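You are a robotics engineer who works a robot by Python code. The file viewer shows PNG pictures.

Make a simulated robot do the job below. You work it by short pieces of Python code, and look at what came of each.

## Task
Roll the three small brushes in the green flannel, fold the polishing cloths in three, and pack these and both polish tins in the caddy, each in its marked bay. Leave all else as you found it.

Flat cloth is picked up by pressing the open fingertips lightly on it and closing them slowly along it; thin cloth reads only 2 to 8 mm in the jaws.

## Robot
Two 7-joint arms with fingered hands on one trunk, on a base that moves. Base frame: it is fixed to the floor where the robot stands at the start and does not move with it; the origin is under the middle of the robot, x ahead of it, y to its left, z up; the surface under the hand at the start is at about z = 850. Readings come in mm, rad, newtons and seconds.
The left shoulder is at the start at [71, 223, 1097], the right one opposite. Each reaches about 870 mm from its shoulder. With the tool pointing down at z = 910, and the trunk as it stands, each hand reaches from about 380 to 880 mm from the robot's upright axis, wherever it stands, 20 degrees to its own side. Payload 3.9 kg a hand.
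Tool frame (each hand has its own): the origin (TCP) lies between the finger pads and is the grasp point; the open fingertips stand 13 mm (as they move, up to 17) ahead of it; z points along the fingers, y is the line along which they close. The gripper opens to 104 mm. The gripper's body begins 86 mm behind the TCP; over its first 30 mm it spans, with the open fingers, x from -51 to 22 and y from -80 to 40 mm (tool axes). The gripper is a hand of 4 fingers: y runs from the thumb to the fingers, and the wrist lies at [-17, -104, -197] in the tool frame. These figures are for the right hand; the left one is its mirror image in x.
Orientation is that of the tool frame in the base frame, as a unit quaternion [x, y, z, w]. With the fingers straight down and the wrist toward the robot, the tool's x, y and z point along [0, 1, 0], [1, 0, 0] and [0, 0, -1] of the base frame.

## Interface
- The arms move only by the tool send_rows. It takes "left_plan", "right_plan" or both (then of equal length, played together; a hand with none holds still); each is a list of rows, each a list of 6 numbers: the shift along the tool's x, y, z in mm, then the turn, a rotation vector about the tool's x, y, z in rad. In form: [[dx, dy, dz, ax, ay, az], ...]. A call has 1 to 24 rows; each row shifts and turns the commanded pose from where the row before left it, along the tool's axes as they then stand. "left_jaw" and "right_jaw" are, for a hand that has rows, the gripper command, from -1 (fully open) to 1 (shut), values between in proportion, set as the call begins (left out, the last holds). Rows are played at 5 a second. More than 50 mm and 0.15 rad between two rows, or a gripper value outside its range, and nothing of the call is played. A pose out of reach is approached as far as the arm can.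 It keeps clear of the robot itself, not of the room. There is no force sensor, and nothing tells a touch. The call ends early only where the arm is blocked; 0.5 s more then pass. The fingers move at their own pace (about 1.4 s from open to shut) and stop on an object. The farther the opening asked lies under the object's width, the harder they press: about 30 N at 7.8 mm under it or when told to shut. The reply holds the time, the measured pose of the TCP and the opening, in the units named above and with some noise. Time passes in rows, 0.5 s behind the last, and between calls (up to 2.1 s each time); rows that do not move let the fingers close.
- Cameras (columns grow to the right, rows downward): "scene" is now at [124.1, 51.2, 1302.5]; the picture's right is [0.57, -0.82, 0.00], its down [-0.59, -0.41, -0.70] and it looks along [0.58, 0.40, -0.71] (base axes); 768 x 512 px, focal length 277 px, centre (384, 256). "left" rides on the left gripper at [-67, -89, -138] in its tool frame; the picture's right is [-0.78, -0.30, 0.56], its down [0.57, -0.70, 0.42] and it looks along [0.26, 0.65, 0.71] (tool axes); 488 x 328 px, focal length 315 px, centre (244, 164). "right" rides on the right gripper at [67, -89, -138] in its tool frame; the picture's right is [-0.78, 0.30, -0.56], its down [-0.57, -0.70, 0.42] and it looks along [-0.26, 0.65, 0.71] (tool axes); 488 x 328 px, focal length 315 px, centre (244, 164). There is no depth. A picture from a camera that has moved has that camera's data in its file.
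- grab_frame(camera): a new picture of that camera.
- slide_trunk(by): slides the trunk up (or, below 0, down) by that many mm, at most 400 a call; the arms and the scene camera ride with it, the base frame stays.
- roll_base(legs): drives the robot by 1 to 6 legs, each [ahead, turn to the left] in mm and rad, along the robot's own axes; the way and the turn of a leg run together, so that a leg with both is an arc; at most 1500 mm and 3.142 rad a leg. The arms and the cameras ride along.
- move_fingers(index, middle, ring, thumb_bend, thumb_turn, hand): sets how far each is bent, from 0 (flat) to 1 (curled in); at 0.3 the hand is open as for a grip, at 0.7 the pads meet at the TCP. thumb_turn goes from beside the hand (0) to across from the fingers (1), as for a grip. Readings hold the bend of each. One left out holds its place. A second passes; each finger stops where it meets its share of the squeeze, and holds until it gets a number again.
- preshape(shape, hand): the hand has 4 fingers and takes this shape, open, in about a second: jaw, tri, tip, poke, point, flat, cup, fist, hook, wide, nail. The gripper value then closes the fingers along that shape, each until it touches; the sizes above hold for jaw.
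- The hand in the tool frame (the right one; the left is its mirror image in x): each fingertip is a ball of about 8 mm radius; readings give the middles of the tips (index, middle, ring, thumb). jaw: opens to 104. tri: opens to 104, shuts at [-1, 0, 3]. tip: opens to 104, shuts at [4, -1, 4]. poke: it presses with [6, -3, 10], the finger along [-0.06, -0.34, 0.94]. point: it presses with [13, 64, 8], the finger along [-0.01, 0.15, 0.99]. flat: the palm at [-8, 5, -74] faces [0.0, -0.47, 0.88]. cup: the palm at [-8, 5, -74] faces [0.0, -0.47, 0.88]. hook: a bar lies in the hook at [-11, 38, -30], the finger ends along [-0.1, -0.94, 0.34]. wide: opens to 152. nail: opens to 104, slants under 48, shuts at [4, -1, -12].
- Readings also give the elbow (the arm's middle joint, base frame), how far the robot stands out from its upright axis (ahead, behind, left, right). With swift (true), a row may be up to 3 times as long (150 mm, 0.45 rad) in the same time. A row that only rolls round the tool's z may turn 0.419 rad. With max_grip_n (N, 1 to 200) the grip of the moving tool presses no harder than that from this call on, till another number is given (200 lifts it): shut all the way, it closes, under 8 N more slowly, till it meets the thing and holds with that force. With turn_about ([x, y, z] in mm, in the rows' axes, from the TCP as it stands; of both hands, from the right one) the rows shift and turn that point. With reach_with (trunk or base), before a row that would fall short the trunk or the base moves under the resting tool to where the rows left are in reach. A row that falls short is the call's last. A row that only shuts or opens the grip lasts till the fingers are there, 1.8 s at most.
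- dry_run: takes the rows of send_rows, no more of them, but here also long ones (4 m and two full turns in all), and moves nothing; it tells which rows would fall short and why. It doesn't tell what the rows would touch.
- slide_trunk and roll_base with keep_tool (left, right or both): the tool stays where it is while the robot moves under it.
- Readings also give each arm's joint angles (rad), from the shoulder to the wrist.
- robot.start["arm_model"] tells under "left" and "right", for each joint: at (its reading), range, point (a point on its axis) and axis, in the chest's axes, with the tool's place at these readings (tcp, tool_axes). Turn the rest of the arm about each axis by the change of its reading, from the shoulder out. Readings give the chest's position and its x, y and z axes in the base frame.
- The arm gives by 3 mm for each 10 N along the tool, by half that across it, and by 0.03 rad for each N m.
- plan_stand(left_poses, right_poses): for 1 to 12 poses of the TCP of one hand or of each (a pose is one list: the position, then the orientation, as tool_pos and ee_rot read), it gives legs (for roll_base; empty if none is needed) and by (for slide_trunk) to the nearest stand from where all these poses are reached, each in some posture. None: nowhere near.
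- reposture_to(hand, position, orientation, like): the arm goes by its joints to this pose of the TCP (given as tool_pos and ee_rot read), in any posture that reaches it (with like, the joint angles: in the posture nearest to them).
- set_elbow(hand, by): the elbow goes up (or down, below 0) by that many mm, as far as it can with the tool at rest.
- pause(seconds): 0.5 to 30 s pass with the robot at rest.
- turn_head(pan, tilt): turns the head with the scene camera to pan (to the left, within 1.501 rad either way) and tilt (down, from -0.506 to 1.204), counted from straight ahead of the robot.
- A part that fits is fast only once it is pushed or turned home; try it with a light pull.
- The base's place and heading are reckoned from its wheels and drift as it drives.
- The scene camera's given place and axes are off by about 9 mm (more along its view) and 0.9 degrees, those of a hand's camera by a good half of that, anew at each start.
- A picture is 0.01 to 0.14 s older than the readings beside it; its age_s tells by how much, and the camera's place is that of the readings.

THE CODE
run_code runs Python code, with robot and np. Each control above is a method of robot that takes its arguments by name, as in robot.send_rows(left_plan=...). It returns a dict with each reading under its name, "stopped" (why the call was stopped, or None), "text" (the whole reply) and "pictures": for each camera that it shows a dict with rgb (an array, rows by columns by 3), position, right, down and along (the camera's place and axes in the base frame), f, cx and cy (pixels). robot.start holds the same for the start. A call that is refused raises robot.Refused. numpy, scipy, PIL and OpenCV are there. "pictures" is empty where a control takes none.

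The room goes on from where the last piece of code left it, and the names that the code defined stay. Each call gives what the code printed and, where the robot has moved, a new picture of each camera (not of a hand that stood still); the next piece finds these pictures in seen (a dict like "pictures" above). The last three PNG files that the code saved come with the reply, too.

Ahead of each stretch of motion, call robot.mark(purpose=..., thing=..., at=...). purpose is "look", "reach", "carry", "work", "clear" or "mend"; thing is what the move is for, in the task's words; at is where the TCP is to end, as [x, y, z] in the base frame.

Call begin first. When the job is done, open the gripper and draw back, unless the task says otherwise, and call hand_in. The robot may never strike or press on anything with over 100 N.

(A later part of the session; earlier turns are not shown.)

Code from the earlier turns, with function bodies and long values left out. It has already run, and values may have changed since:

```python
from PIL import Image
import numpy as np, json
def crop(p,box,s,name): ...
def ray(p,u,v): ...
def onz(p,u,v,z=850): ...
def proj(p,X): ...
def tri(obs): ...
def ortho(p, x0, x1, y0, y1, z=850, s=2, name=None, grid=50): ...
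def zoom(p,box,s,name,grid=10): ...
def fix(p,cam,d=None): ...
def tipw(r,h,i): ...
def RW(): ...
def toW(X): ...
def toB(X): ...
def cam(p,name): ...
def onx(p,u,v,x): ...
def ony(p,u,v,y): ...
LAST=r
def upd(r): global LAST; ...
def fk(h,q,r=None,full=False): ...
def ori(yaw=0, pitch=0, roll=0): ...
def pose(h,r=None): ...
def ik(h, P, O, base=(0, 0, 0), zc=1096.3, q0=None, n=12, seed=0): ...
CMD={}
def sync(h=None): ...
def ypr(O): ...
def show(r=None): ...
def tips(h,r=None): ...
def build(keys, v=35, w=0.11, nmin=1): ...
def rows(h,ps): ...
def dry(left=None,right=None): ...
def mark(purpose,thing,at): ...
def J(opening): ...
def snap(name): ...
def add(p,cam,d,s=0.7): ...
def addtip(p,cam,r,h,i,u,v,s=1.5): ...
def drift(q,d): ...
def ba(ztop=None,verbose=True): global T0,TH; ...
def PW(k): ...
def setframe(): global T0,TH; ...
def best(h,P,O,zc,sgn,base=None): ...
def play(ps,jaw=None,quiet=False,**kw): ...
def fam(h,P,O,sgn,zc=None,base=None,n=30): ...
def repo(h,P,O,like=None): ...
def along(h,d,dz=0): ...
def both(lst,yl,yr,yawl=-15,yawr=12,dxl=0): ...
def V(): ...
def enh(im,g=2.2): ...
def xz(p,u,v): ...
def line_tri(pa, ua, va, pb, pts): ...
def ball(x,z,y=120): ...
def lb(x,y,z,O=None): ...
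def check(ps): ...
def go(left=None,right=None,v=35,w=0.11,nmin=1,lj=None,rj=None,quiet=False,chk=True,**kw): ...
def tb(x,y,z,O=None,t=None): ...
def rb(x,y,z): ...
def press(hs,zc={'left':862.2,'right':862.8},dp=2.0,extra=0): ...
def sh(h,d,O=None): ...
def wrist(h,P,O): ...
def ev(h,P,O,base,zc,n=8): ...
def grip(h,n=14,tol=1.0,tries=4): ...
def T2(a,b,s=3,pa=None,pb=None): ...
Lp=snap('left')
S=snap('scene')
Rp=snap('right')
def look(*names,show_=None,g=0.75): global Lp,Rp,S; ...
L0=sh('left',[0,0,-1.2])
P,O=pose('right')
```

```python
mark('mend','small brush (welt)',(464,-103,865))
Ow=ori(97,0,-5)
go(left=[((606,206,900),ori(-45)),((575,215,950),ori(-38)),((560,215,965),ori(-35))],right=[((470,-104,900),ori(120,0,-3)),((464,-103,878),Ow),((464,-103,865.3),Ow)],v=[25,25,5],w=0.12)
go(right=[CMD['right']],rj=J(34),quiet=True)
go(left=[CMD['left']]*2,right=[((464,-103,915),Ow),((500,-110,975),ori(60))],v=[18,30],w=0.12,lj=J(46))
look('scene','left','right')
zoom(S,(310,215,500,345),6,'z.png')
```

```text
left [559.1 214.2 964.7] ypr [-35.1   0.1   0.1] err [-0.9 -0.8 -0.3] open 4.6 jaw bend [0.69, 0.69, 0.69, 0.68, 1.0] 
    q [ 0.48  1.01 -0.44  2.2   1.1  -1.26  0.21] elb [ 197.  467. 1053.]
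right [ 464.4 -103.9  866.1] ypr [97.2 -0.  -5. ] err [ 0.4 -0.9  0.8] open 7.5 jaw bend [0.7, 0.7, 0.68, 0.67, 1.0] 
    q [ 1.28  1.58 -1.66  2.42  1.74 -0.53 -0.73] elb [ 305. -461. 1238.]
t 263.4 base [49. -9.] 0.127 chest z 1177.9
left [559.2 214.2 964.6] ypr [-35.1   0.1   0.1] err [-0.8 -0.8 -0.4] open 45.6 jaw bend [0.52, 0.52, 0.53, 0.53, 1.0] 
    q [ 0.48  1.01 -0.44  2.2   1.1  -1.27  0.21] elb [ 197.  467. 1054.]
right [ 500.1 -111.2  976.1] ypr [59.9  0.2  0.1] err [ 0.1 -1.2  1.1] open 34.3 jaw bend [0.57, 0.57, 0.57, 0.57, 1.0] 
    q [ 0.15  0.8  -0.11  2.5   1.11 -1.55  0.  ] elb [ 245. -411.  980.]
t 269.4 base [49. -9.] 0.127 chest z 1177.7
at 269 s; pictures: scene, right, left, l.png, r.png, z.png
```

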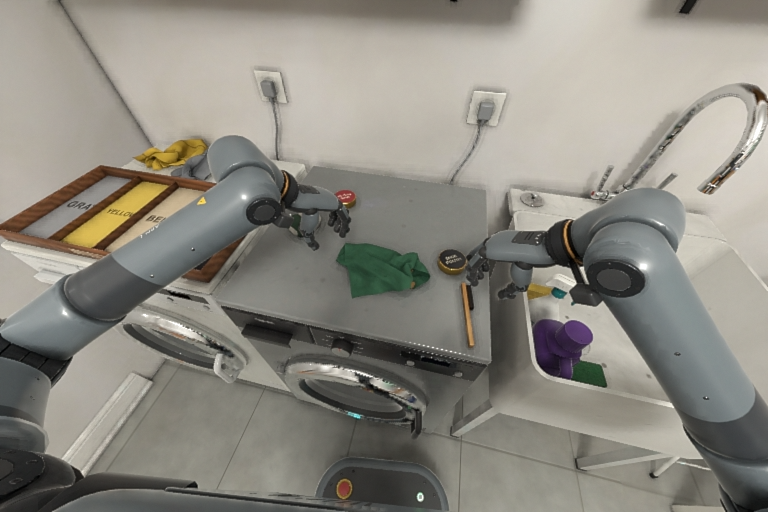

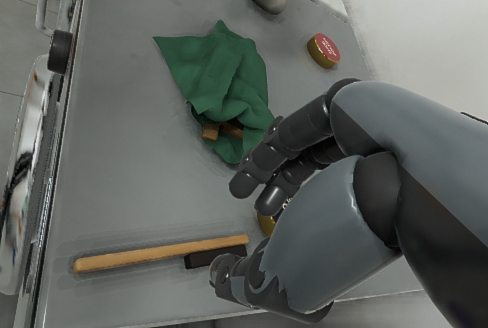

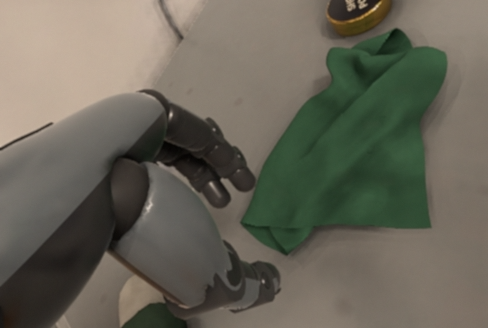

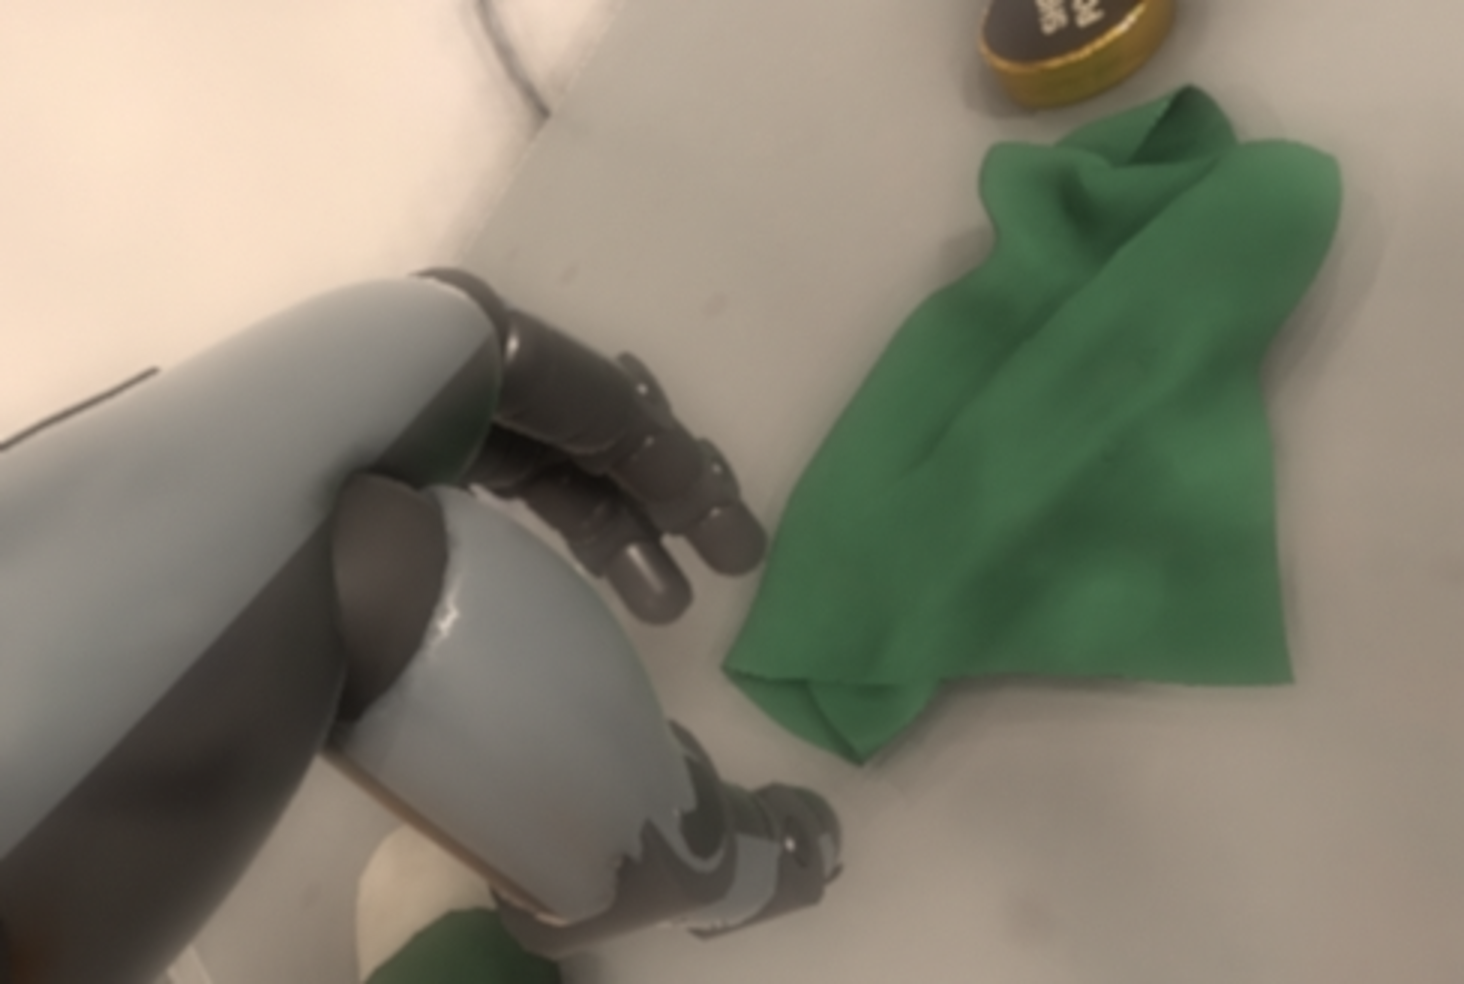

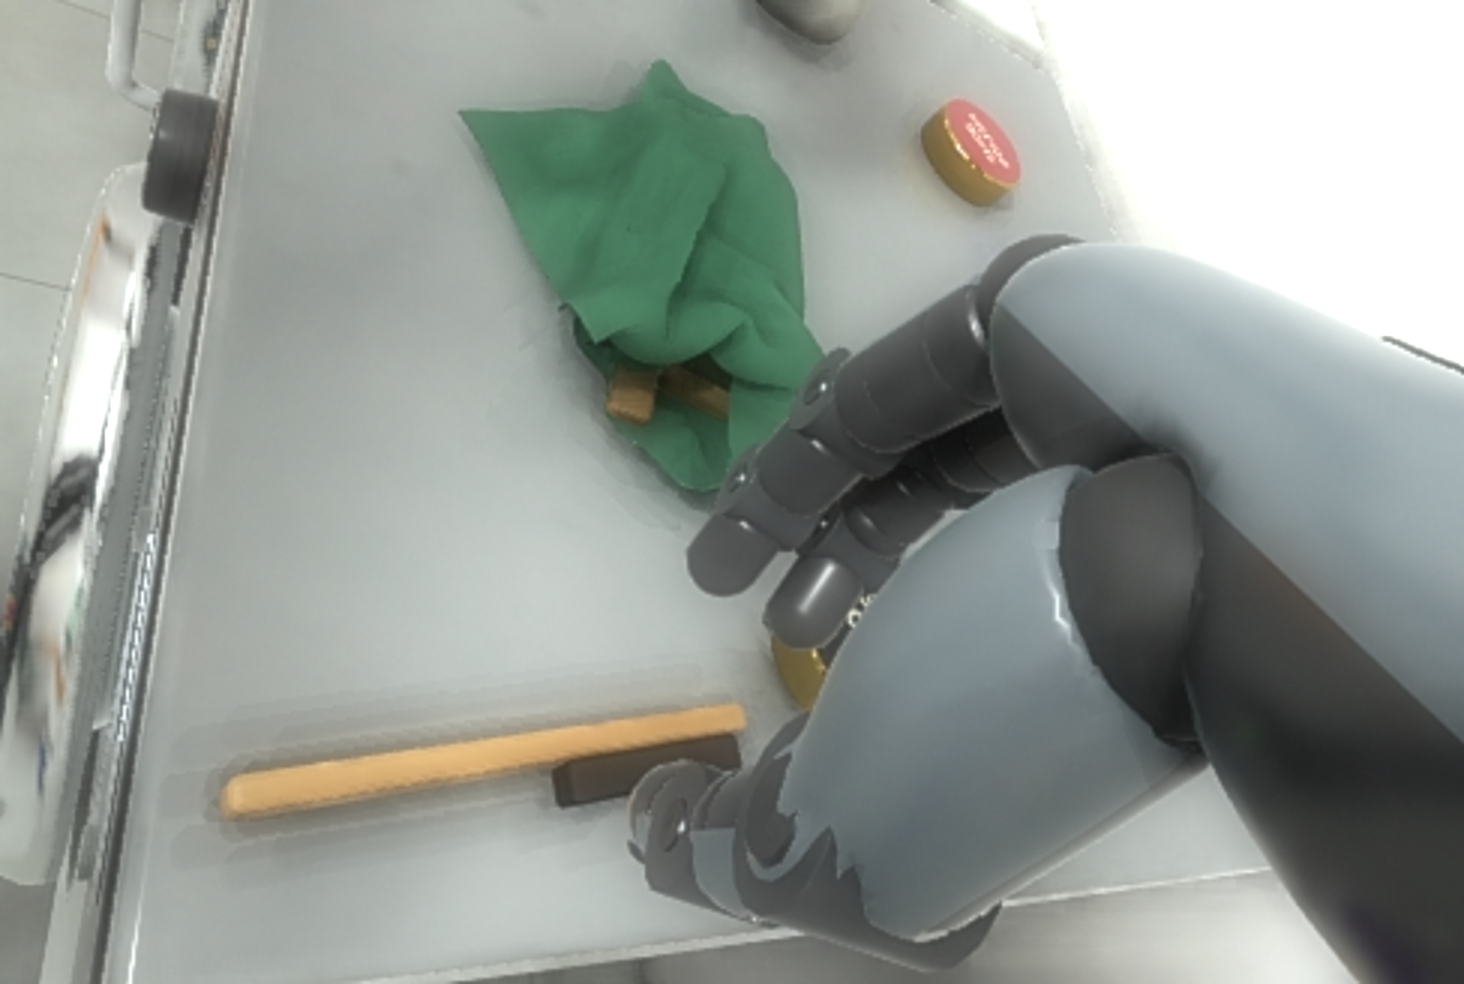

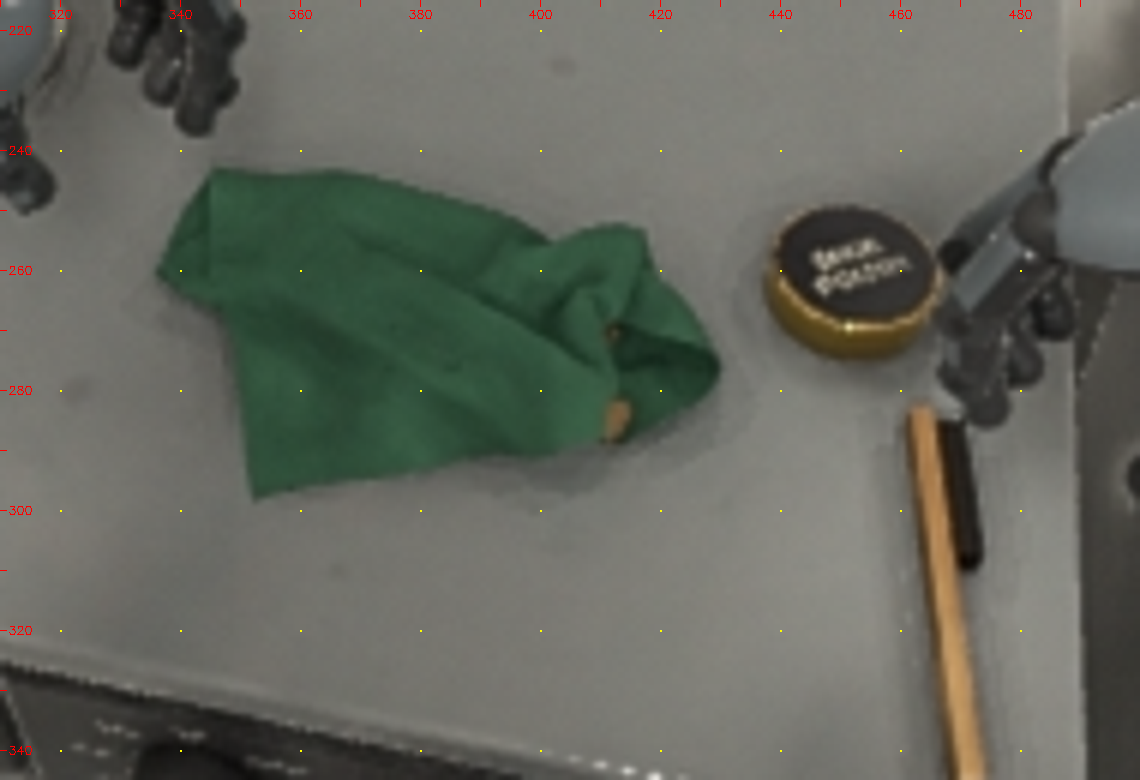

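```python
look('scene','left','right')
Image.fromarray(enh(zoom(Rp,(140,10,290,175),7,None),0.6)).save('r.png')
Image.fromarray(enh(zoom(Lp,(230,15,460,265),4.5,None),0.6)).save('l.png')
ortho(S,440,720,-60,280,z=856,s=3,name='o.png')
print(tri([(S,352.3,298),(Lp,1292/3,683/3),(Rp,459/3,111/3)]))
```

```text
(array([497.7726338 , 152.06338563, 850.80995834]), [array([ 0.1, -0. ]), array([0.3, 0.3]), array([0.1, 0. ])])
at 269 s; pictures: r.png, l.png, o.png
```

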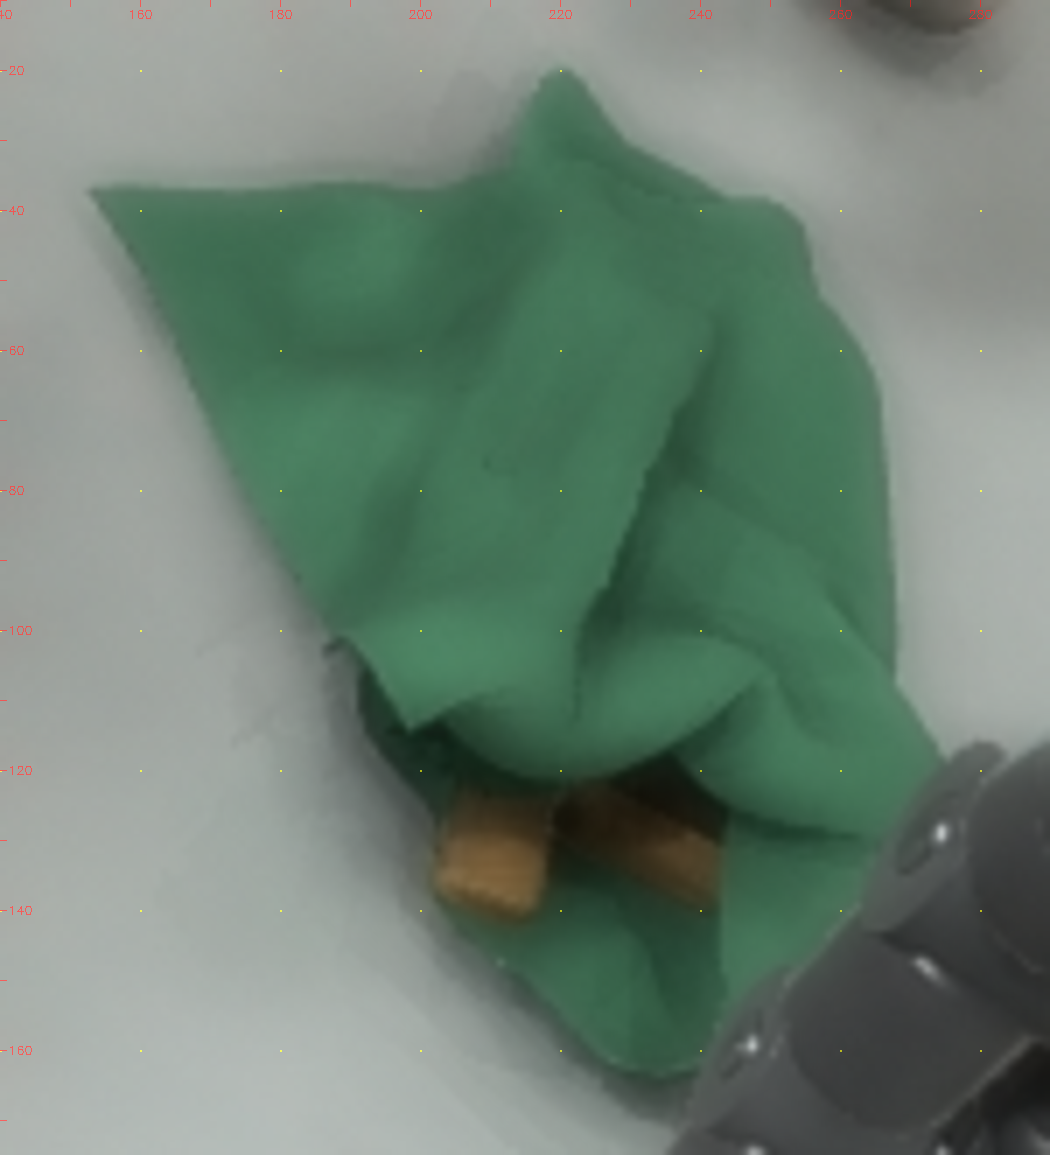

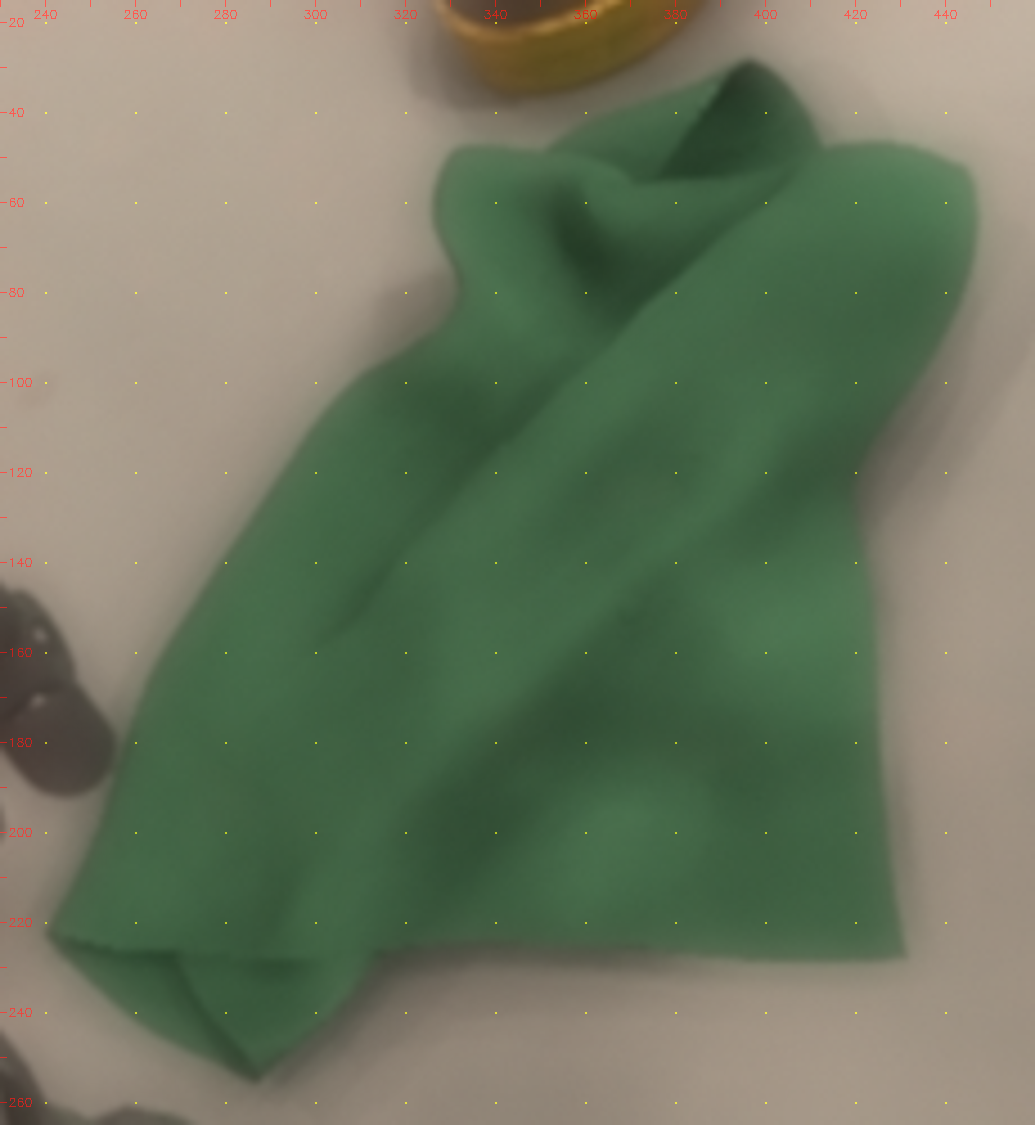

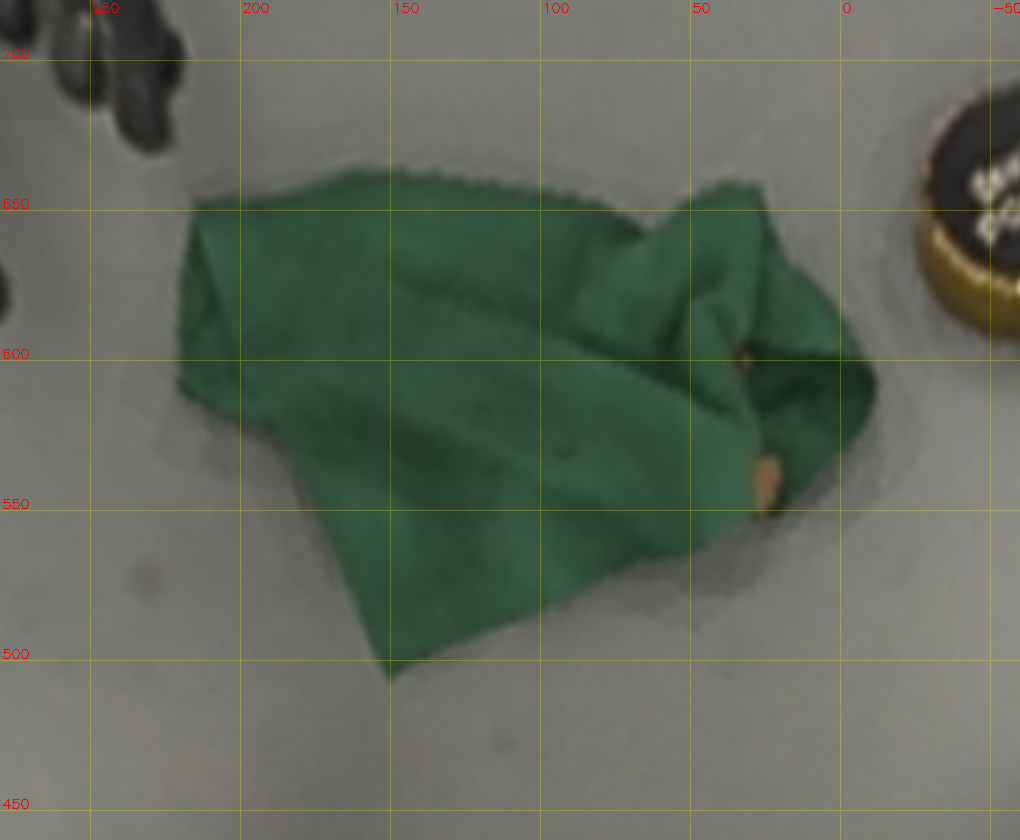

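```python
mark('mend','green flannel',(527,124,861))
Ol=ori(-55)
thb=np.array([0,-28.5,3.0])
Pa=np.array([510,147,0])-Ol.apply(thb); Pa[2]=864; print(Pa)
go(left=[(Pa+[3,10,35],Ol),(Pa,Ol)],v=[25,10],lj=J(41))
press(['left'],dp=1.3)
print(tips('left').round(1))
look('left')
```

```text
[526.34692844 123.65416674 864.        ]
left [525.4 123.6 868.5] ypr [-55.    0.6   0.6] err [-0.9 -0.1  4.5] open 41.2 jaw bend [0.55, 0.55, 0.56, 0.53, 1.0] 
    q [ 0.46  0.86 -0.7   2.16  1.   -1.12 -0.04] elb [ 206.  437. 1011.]
right [ 497.8 -111.2  975.6] ypr [60.   0.2 -0.2] err [-2.2 -1.2  0.6] open 34.3 jaw bend [0.57, 0.57, 0.57, 0.57, 1.0] 
    q [ 0.15  0.8  -0.11  2.5   1.11 -1.55  0.  ] elb [ 241. -412.  984.]
t 271.9 base [49. -9.] 0.127 chest z 1177.8
left [527.4 123.5 866.5] ypr [-55.2   1.3   1.4] err [ 1.1 -0.2 10.1] open 41.2 jaw bend [0.55, 0.55, 0.56, 0.53, 1.0] 
    q [ 0.45  0.86 -0.71  2.16  0.98 -1.1  -0.05] elb [ 201.  436. 1008.]
right [ 498.2 -110.1  976.3] ypr [60.   0.1  0. ] err [-1.8 -0.1  1.3] open 34.3 jaw bend [0.57, 0.57, 0.57, 0.57, 1.0] 
    q [ 0.15  0.8  -0.11  2.49  1.11 -1.55  0.  ] elb [ 242. -413.  982.]
t 272.9 base [49. -9.] 0.127 chest z 1178.6
[[535.9  94.7 863.3]
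 [551.7 108.2 863.2]
 [569.  119.2 867.5]
 [510.7 147.8 862.8]]
at 273 s; pictures: scene, left, l.png
```

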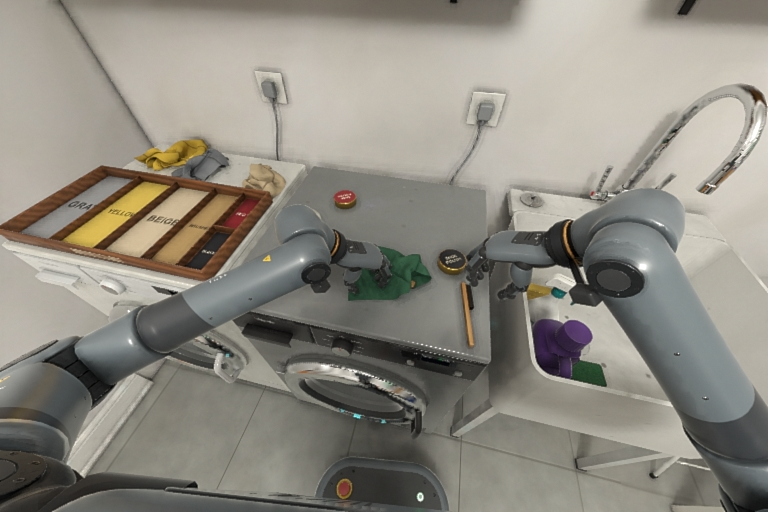

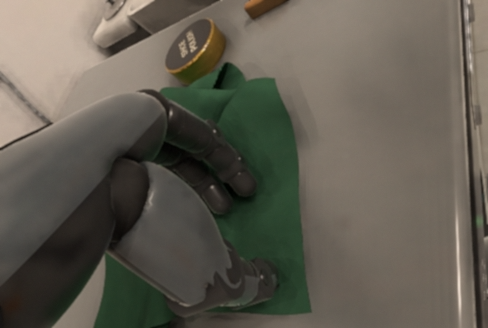

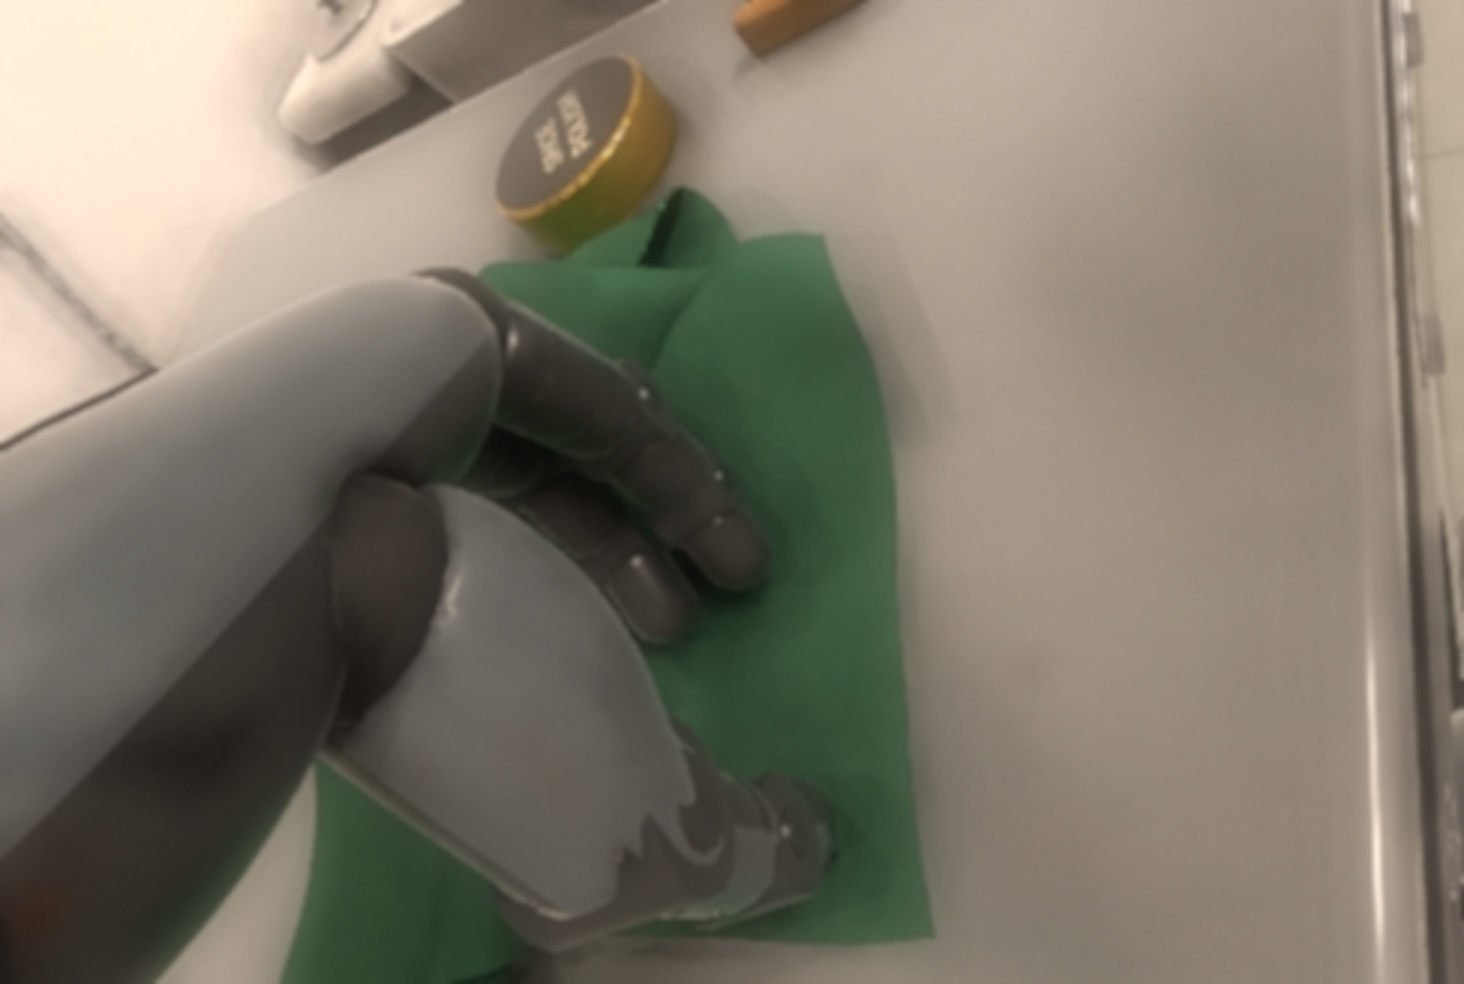

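```python
print([onz(Lp,u/3,v/3,851).round().tolist() for u,v in [(935,937),(905,720),(897,520),(880,400)]])
go(left=[(np.array([524,124,880.]),Ol)],v=12,quiet=True)
upd(robot.preshape(shape='tri',hand='left'))
go(left=[(np.array([523,124,872.]),Ol)],v=3,nmin=4,lj=J(42))
print(tips('left').round(1))
look('left','right')
```

```text
[[487.0, 159.0, 851.0], [498.0, 124.0, 851.0], [507.0, 83.0, 851.0], [516.0, 53.0, 851.0]]
left [522.8 122.8 872.4] ypr [-55.  -0.   0.] err [-0.2 -1.2  0.4] open 45.7 tri bend [0.53, 0.53, 0.95, 0.52, 1.0] 
    q [ 0.46  0.87 -0.7   2.17  1.01 -1.14 -0.03] elb [ 207.  433. 1013.]
right [ 499.9 -111.1  976. ] ypr [60.  -0.   0.1] err [-0.1 -1.1  1. ] open 34.3 jaw bend [0.57, 0.57, 0.57, 0.57, 1.0] 
    q [ 0.16  0.8  -0.11  2.49  1.11 -1.55  0.  ] elb [ 243. -412.  982.]
t 276.2 base [49. -9.] 0.127 chest z 1177.3
[[532.5  92.8 868.5]
 [549.3 104.6 868.1]
 [543.7 145.1 926.2]
 [504.1 149.1 869.9]]
at 276 s; pictures: scene, left, l.png, r.png
```

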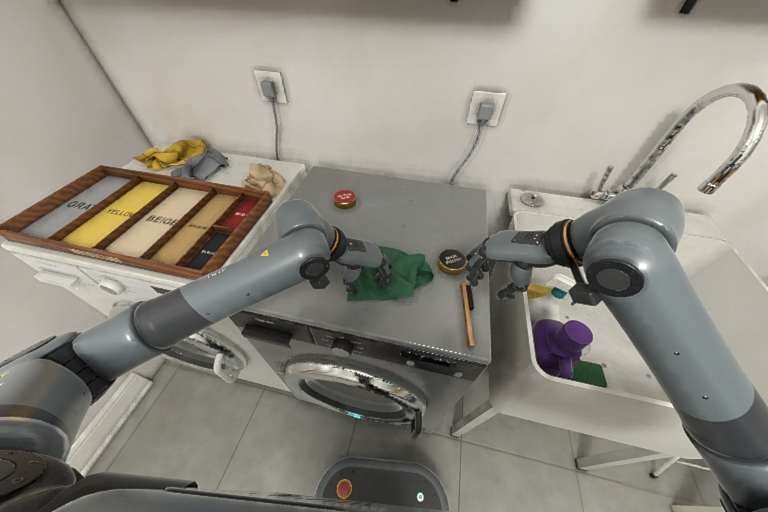

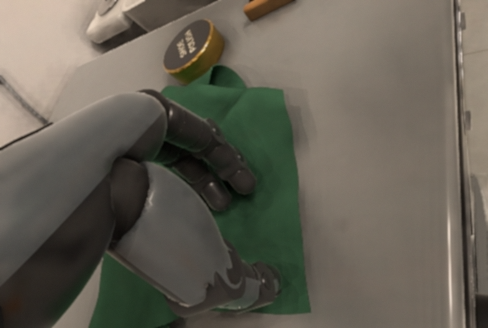

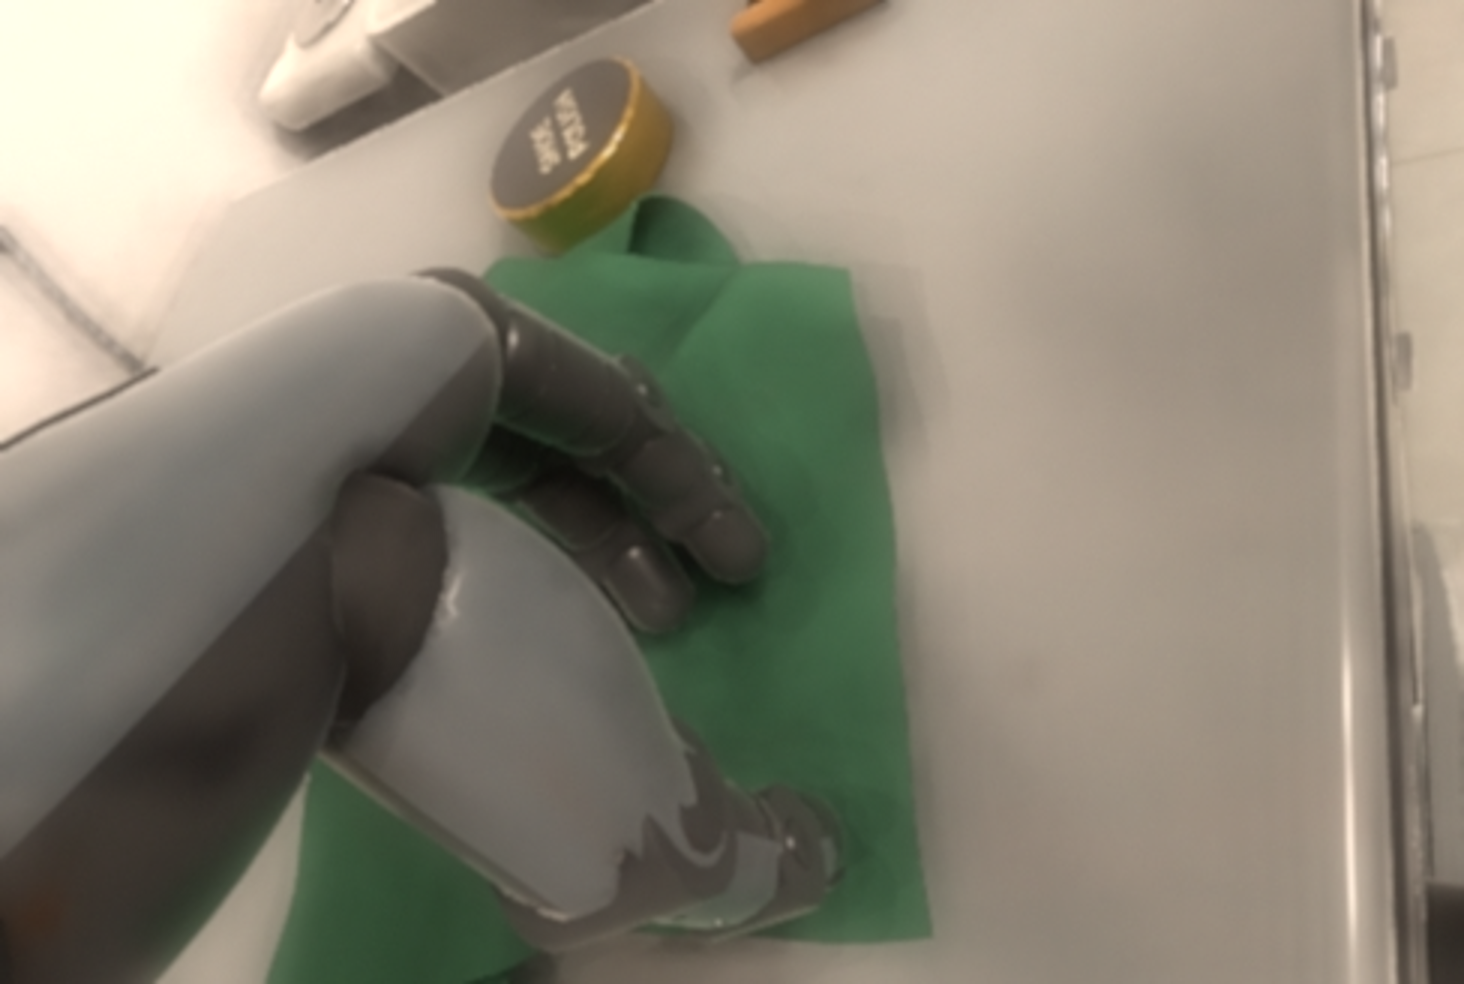

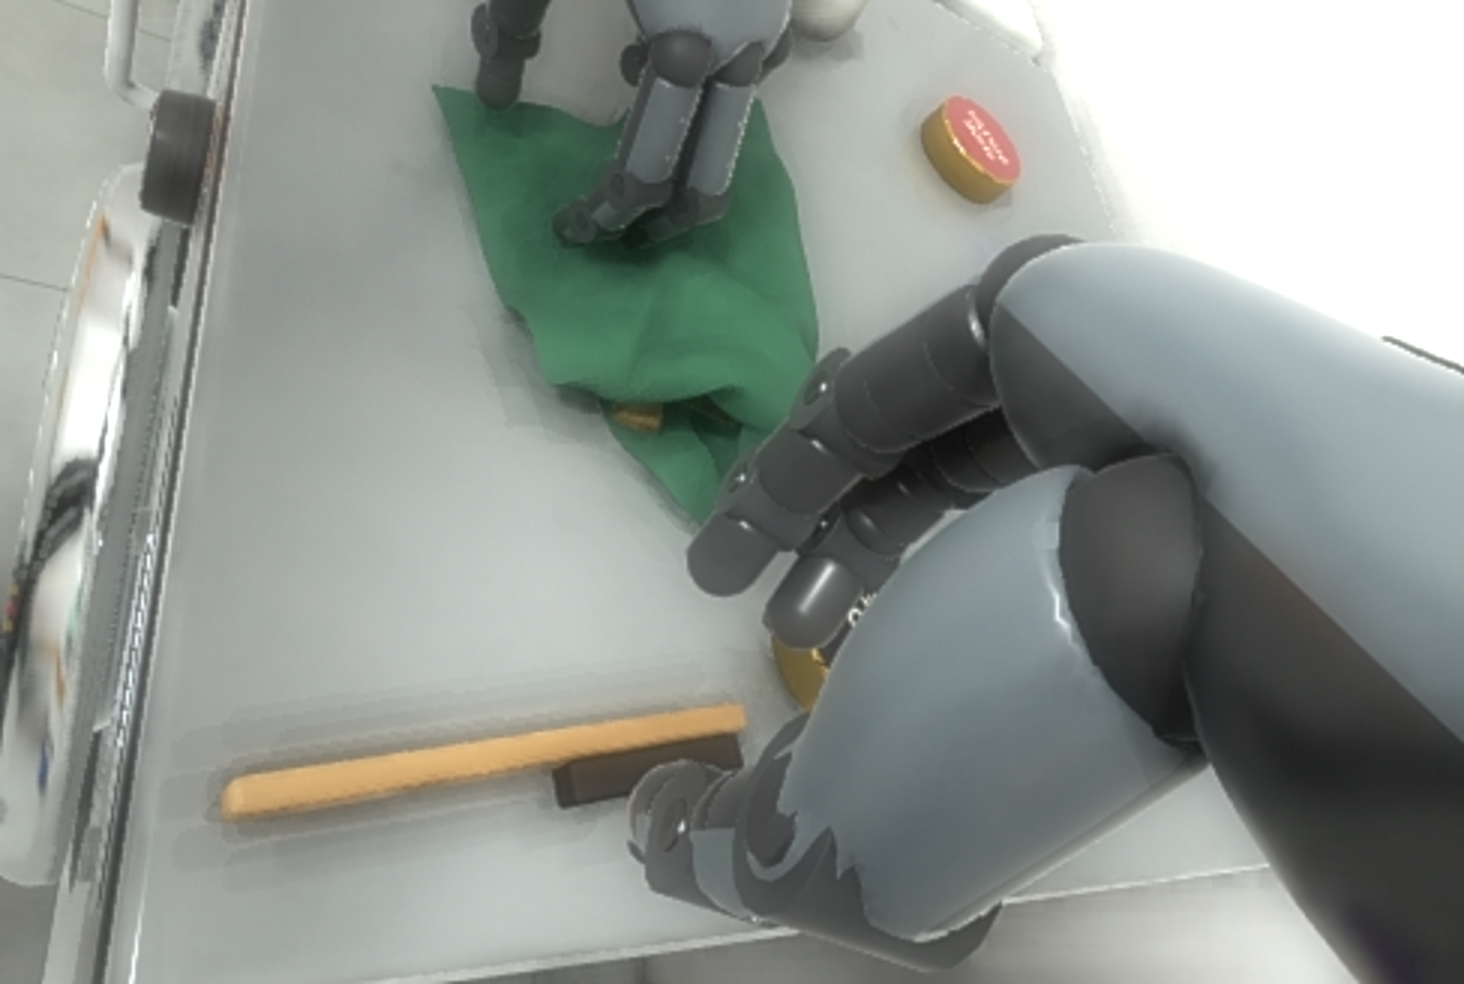

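```python
go(left=[(np.array([514,127,864.5]),Ol)],v=6)
e=pose('left')[0][2]-864.5
def pinch(hs,n1=7.5,n2=12):
    go(**{h:[CMD[h]] for h in hs},**{h[0]+'j':1 for h in hs},max_grip_n=n1,quiet=True)
    print([LAST[h+'_opening'] for h in hs],LAST['time_s'])
    for i in range(4):
        go(**{h:[CMD[h]] for h in hs},**{h[0]+'j':1 for h in hs},max_grip_n=n2,quiet=True)
        o=[LAST[h+'_opening'] for h in hs]; print(o,LAST['time_s'])
        if max(o)<2.5: break
if e<1.5:
    press(['left'],dp=1.3)
    pinch(['left'])
    print(tips('left').round(1))
look('left','right')
```

```text
left [515.1 127.5 864.6] ypr [-55.  -0.   0.] err [1.1 0.5 0.1] open 41.9 tri bend [0.54, 0.54, 0.95, 0.54, 1.0] 
    q [ 0.43  0.88 -0.7   2.2   1.   -1.12 -0.04] elb [ 196.  440. 1014.]
right [ 499.8 -111.   976. ] ypr [60.  -0.   0.1] err [-0.2 -1.   1. ] open 34.3 jaw bend [0.57, 0.57, 0.57, 0.57, 1.0] 
    q [ 0.16  0.8  -0.11  2.49  1.11 -1.55  0.  ] elb [ 243. -412.  982.]
t 277.3 base [49. -9.] 0.127 chest z 1177.3
left [513.8 126.9 862.7] ypr [-55.    0.1   0.1] err [-0.2 -0.1  1.9] open 41.9 tri bend [0.53, 0.54, 0.95, 0.54, 1.0] 
    q [ 0.42  0.88 -0.7   2.19  0.99 -1.12 -0.04] elb [ 194.  441. 1011.]
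right [ 499.7 -111.1  976.1] ypr [60.  -0.   0.1] err [-0.3 -1.1  1.1] open 34.3 jaw bend [0.57, 0.57, 0.57, 0.57, 1.0] 
    q [ 0.16  0.8  -0.11  2.49  1.11 -1.55  0.  ] elb [ 243. -412.  982.]
t 277.9 base [49. -9.] 0.127 chest z 1177.4
[28.5] 278.6
[6.6] 279.4
[0.0] 280.1
[[511.  118.4 858.9]
 [525.5 129.  858.9]
 [534.7 149.6 917.4]
 [508.3 136.3 860.2]]
at 280 s; pictures: scene, left, l.png, r.png
```

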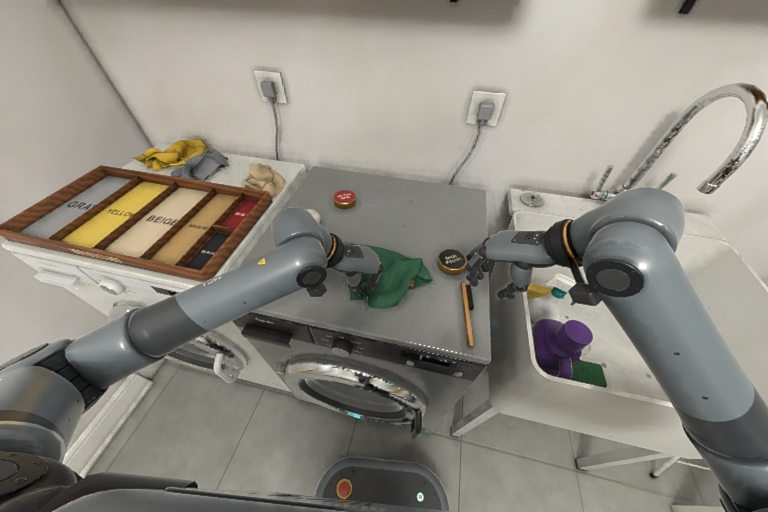

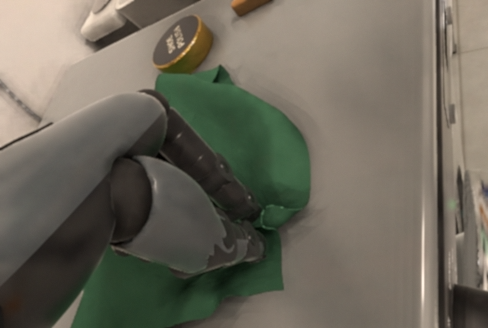

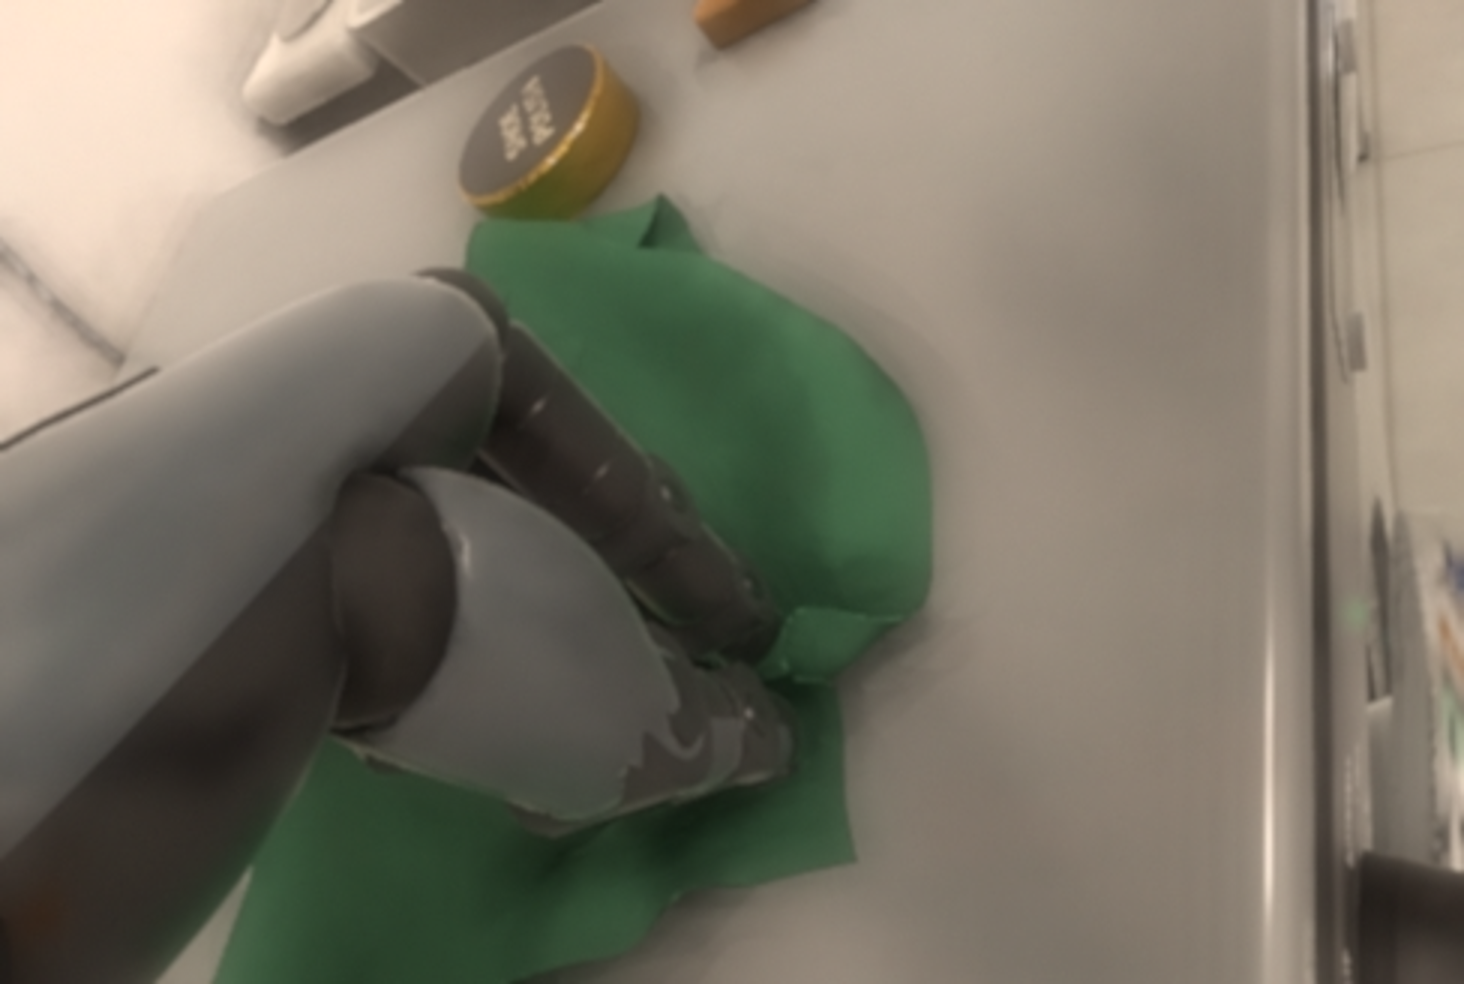

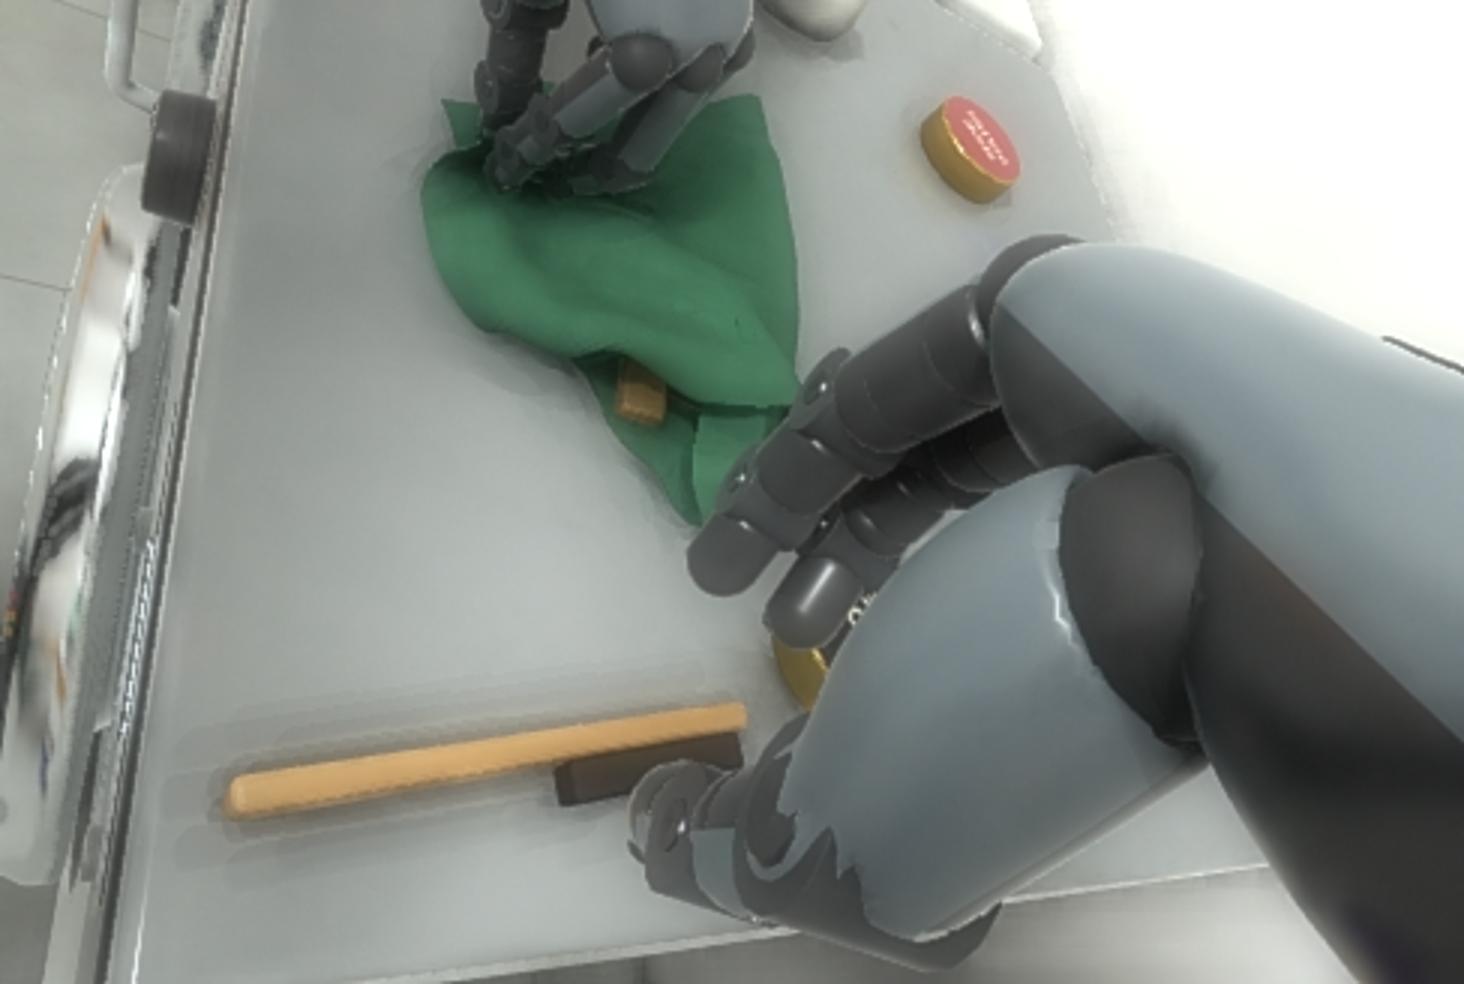

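```python
mark('mend','green flannel',(700,205,975))
go(left=[((530,140,915),ori(-50)),((590,175,975),ori(-38)),((690,200,985),ori(-25))],v=[14,22,22])
look('scene','left','right')
zoom(S,(290,150,470,320),6,'z.png')
```

```text
left [690.  199.3 984.5] ypr [-25.   -0.1   0.1] err [-0.  -0.7 -0.5] open 0.0 tri bend [0.69, 0.71, 1.0, 0.7, 1.0] 
    q [ 0.86  0.76 -0.62  1.71  0.97 -1.29  0.28] elb [ 300.  406. 1068.]
right [ 500.  -111.1  975.9] ypr [60.  -0.   0.1] err [ 0.  -1.1  0.9] open 34.3 jaw bend [0.57, 0.57, 0.57, 0.57, 1.0] 
    q [ 0.16  0.8  -0.11  2.49  1.11 -1.55  0.  ] elb [ 243. -412.  982.]
t 283.9 base [49. -9.] 0.127 chest z 1177.3
at 284 s; pictures: scene, left, l.png, r.png, z.png
```

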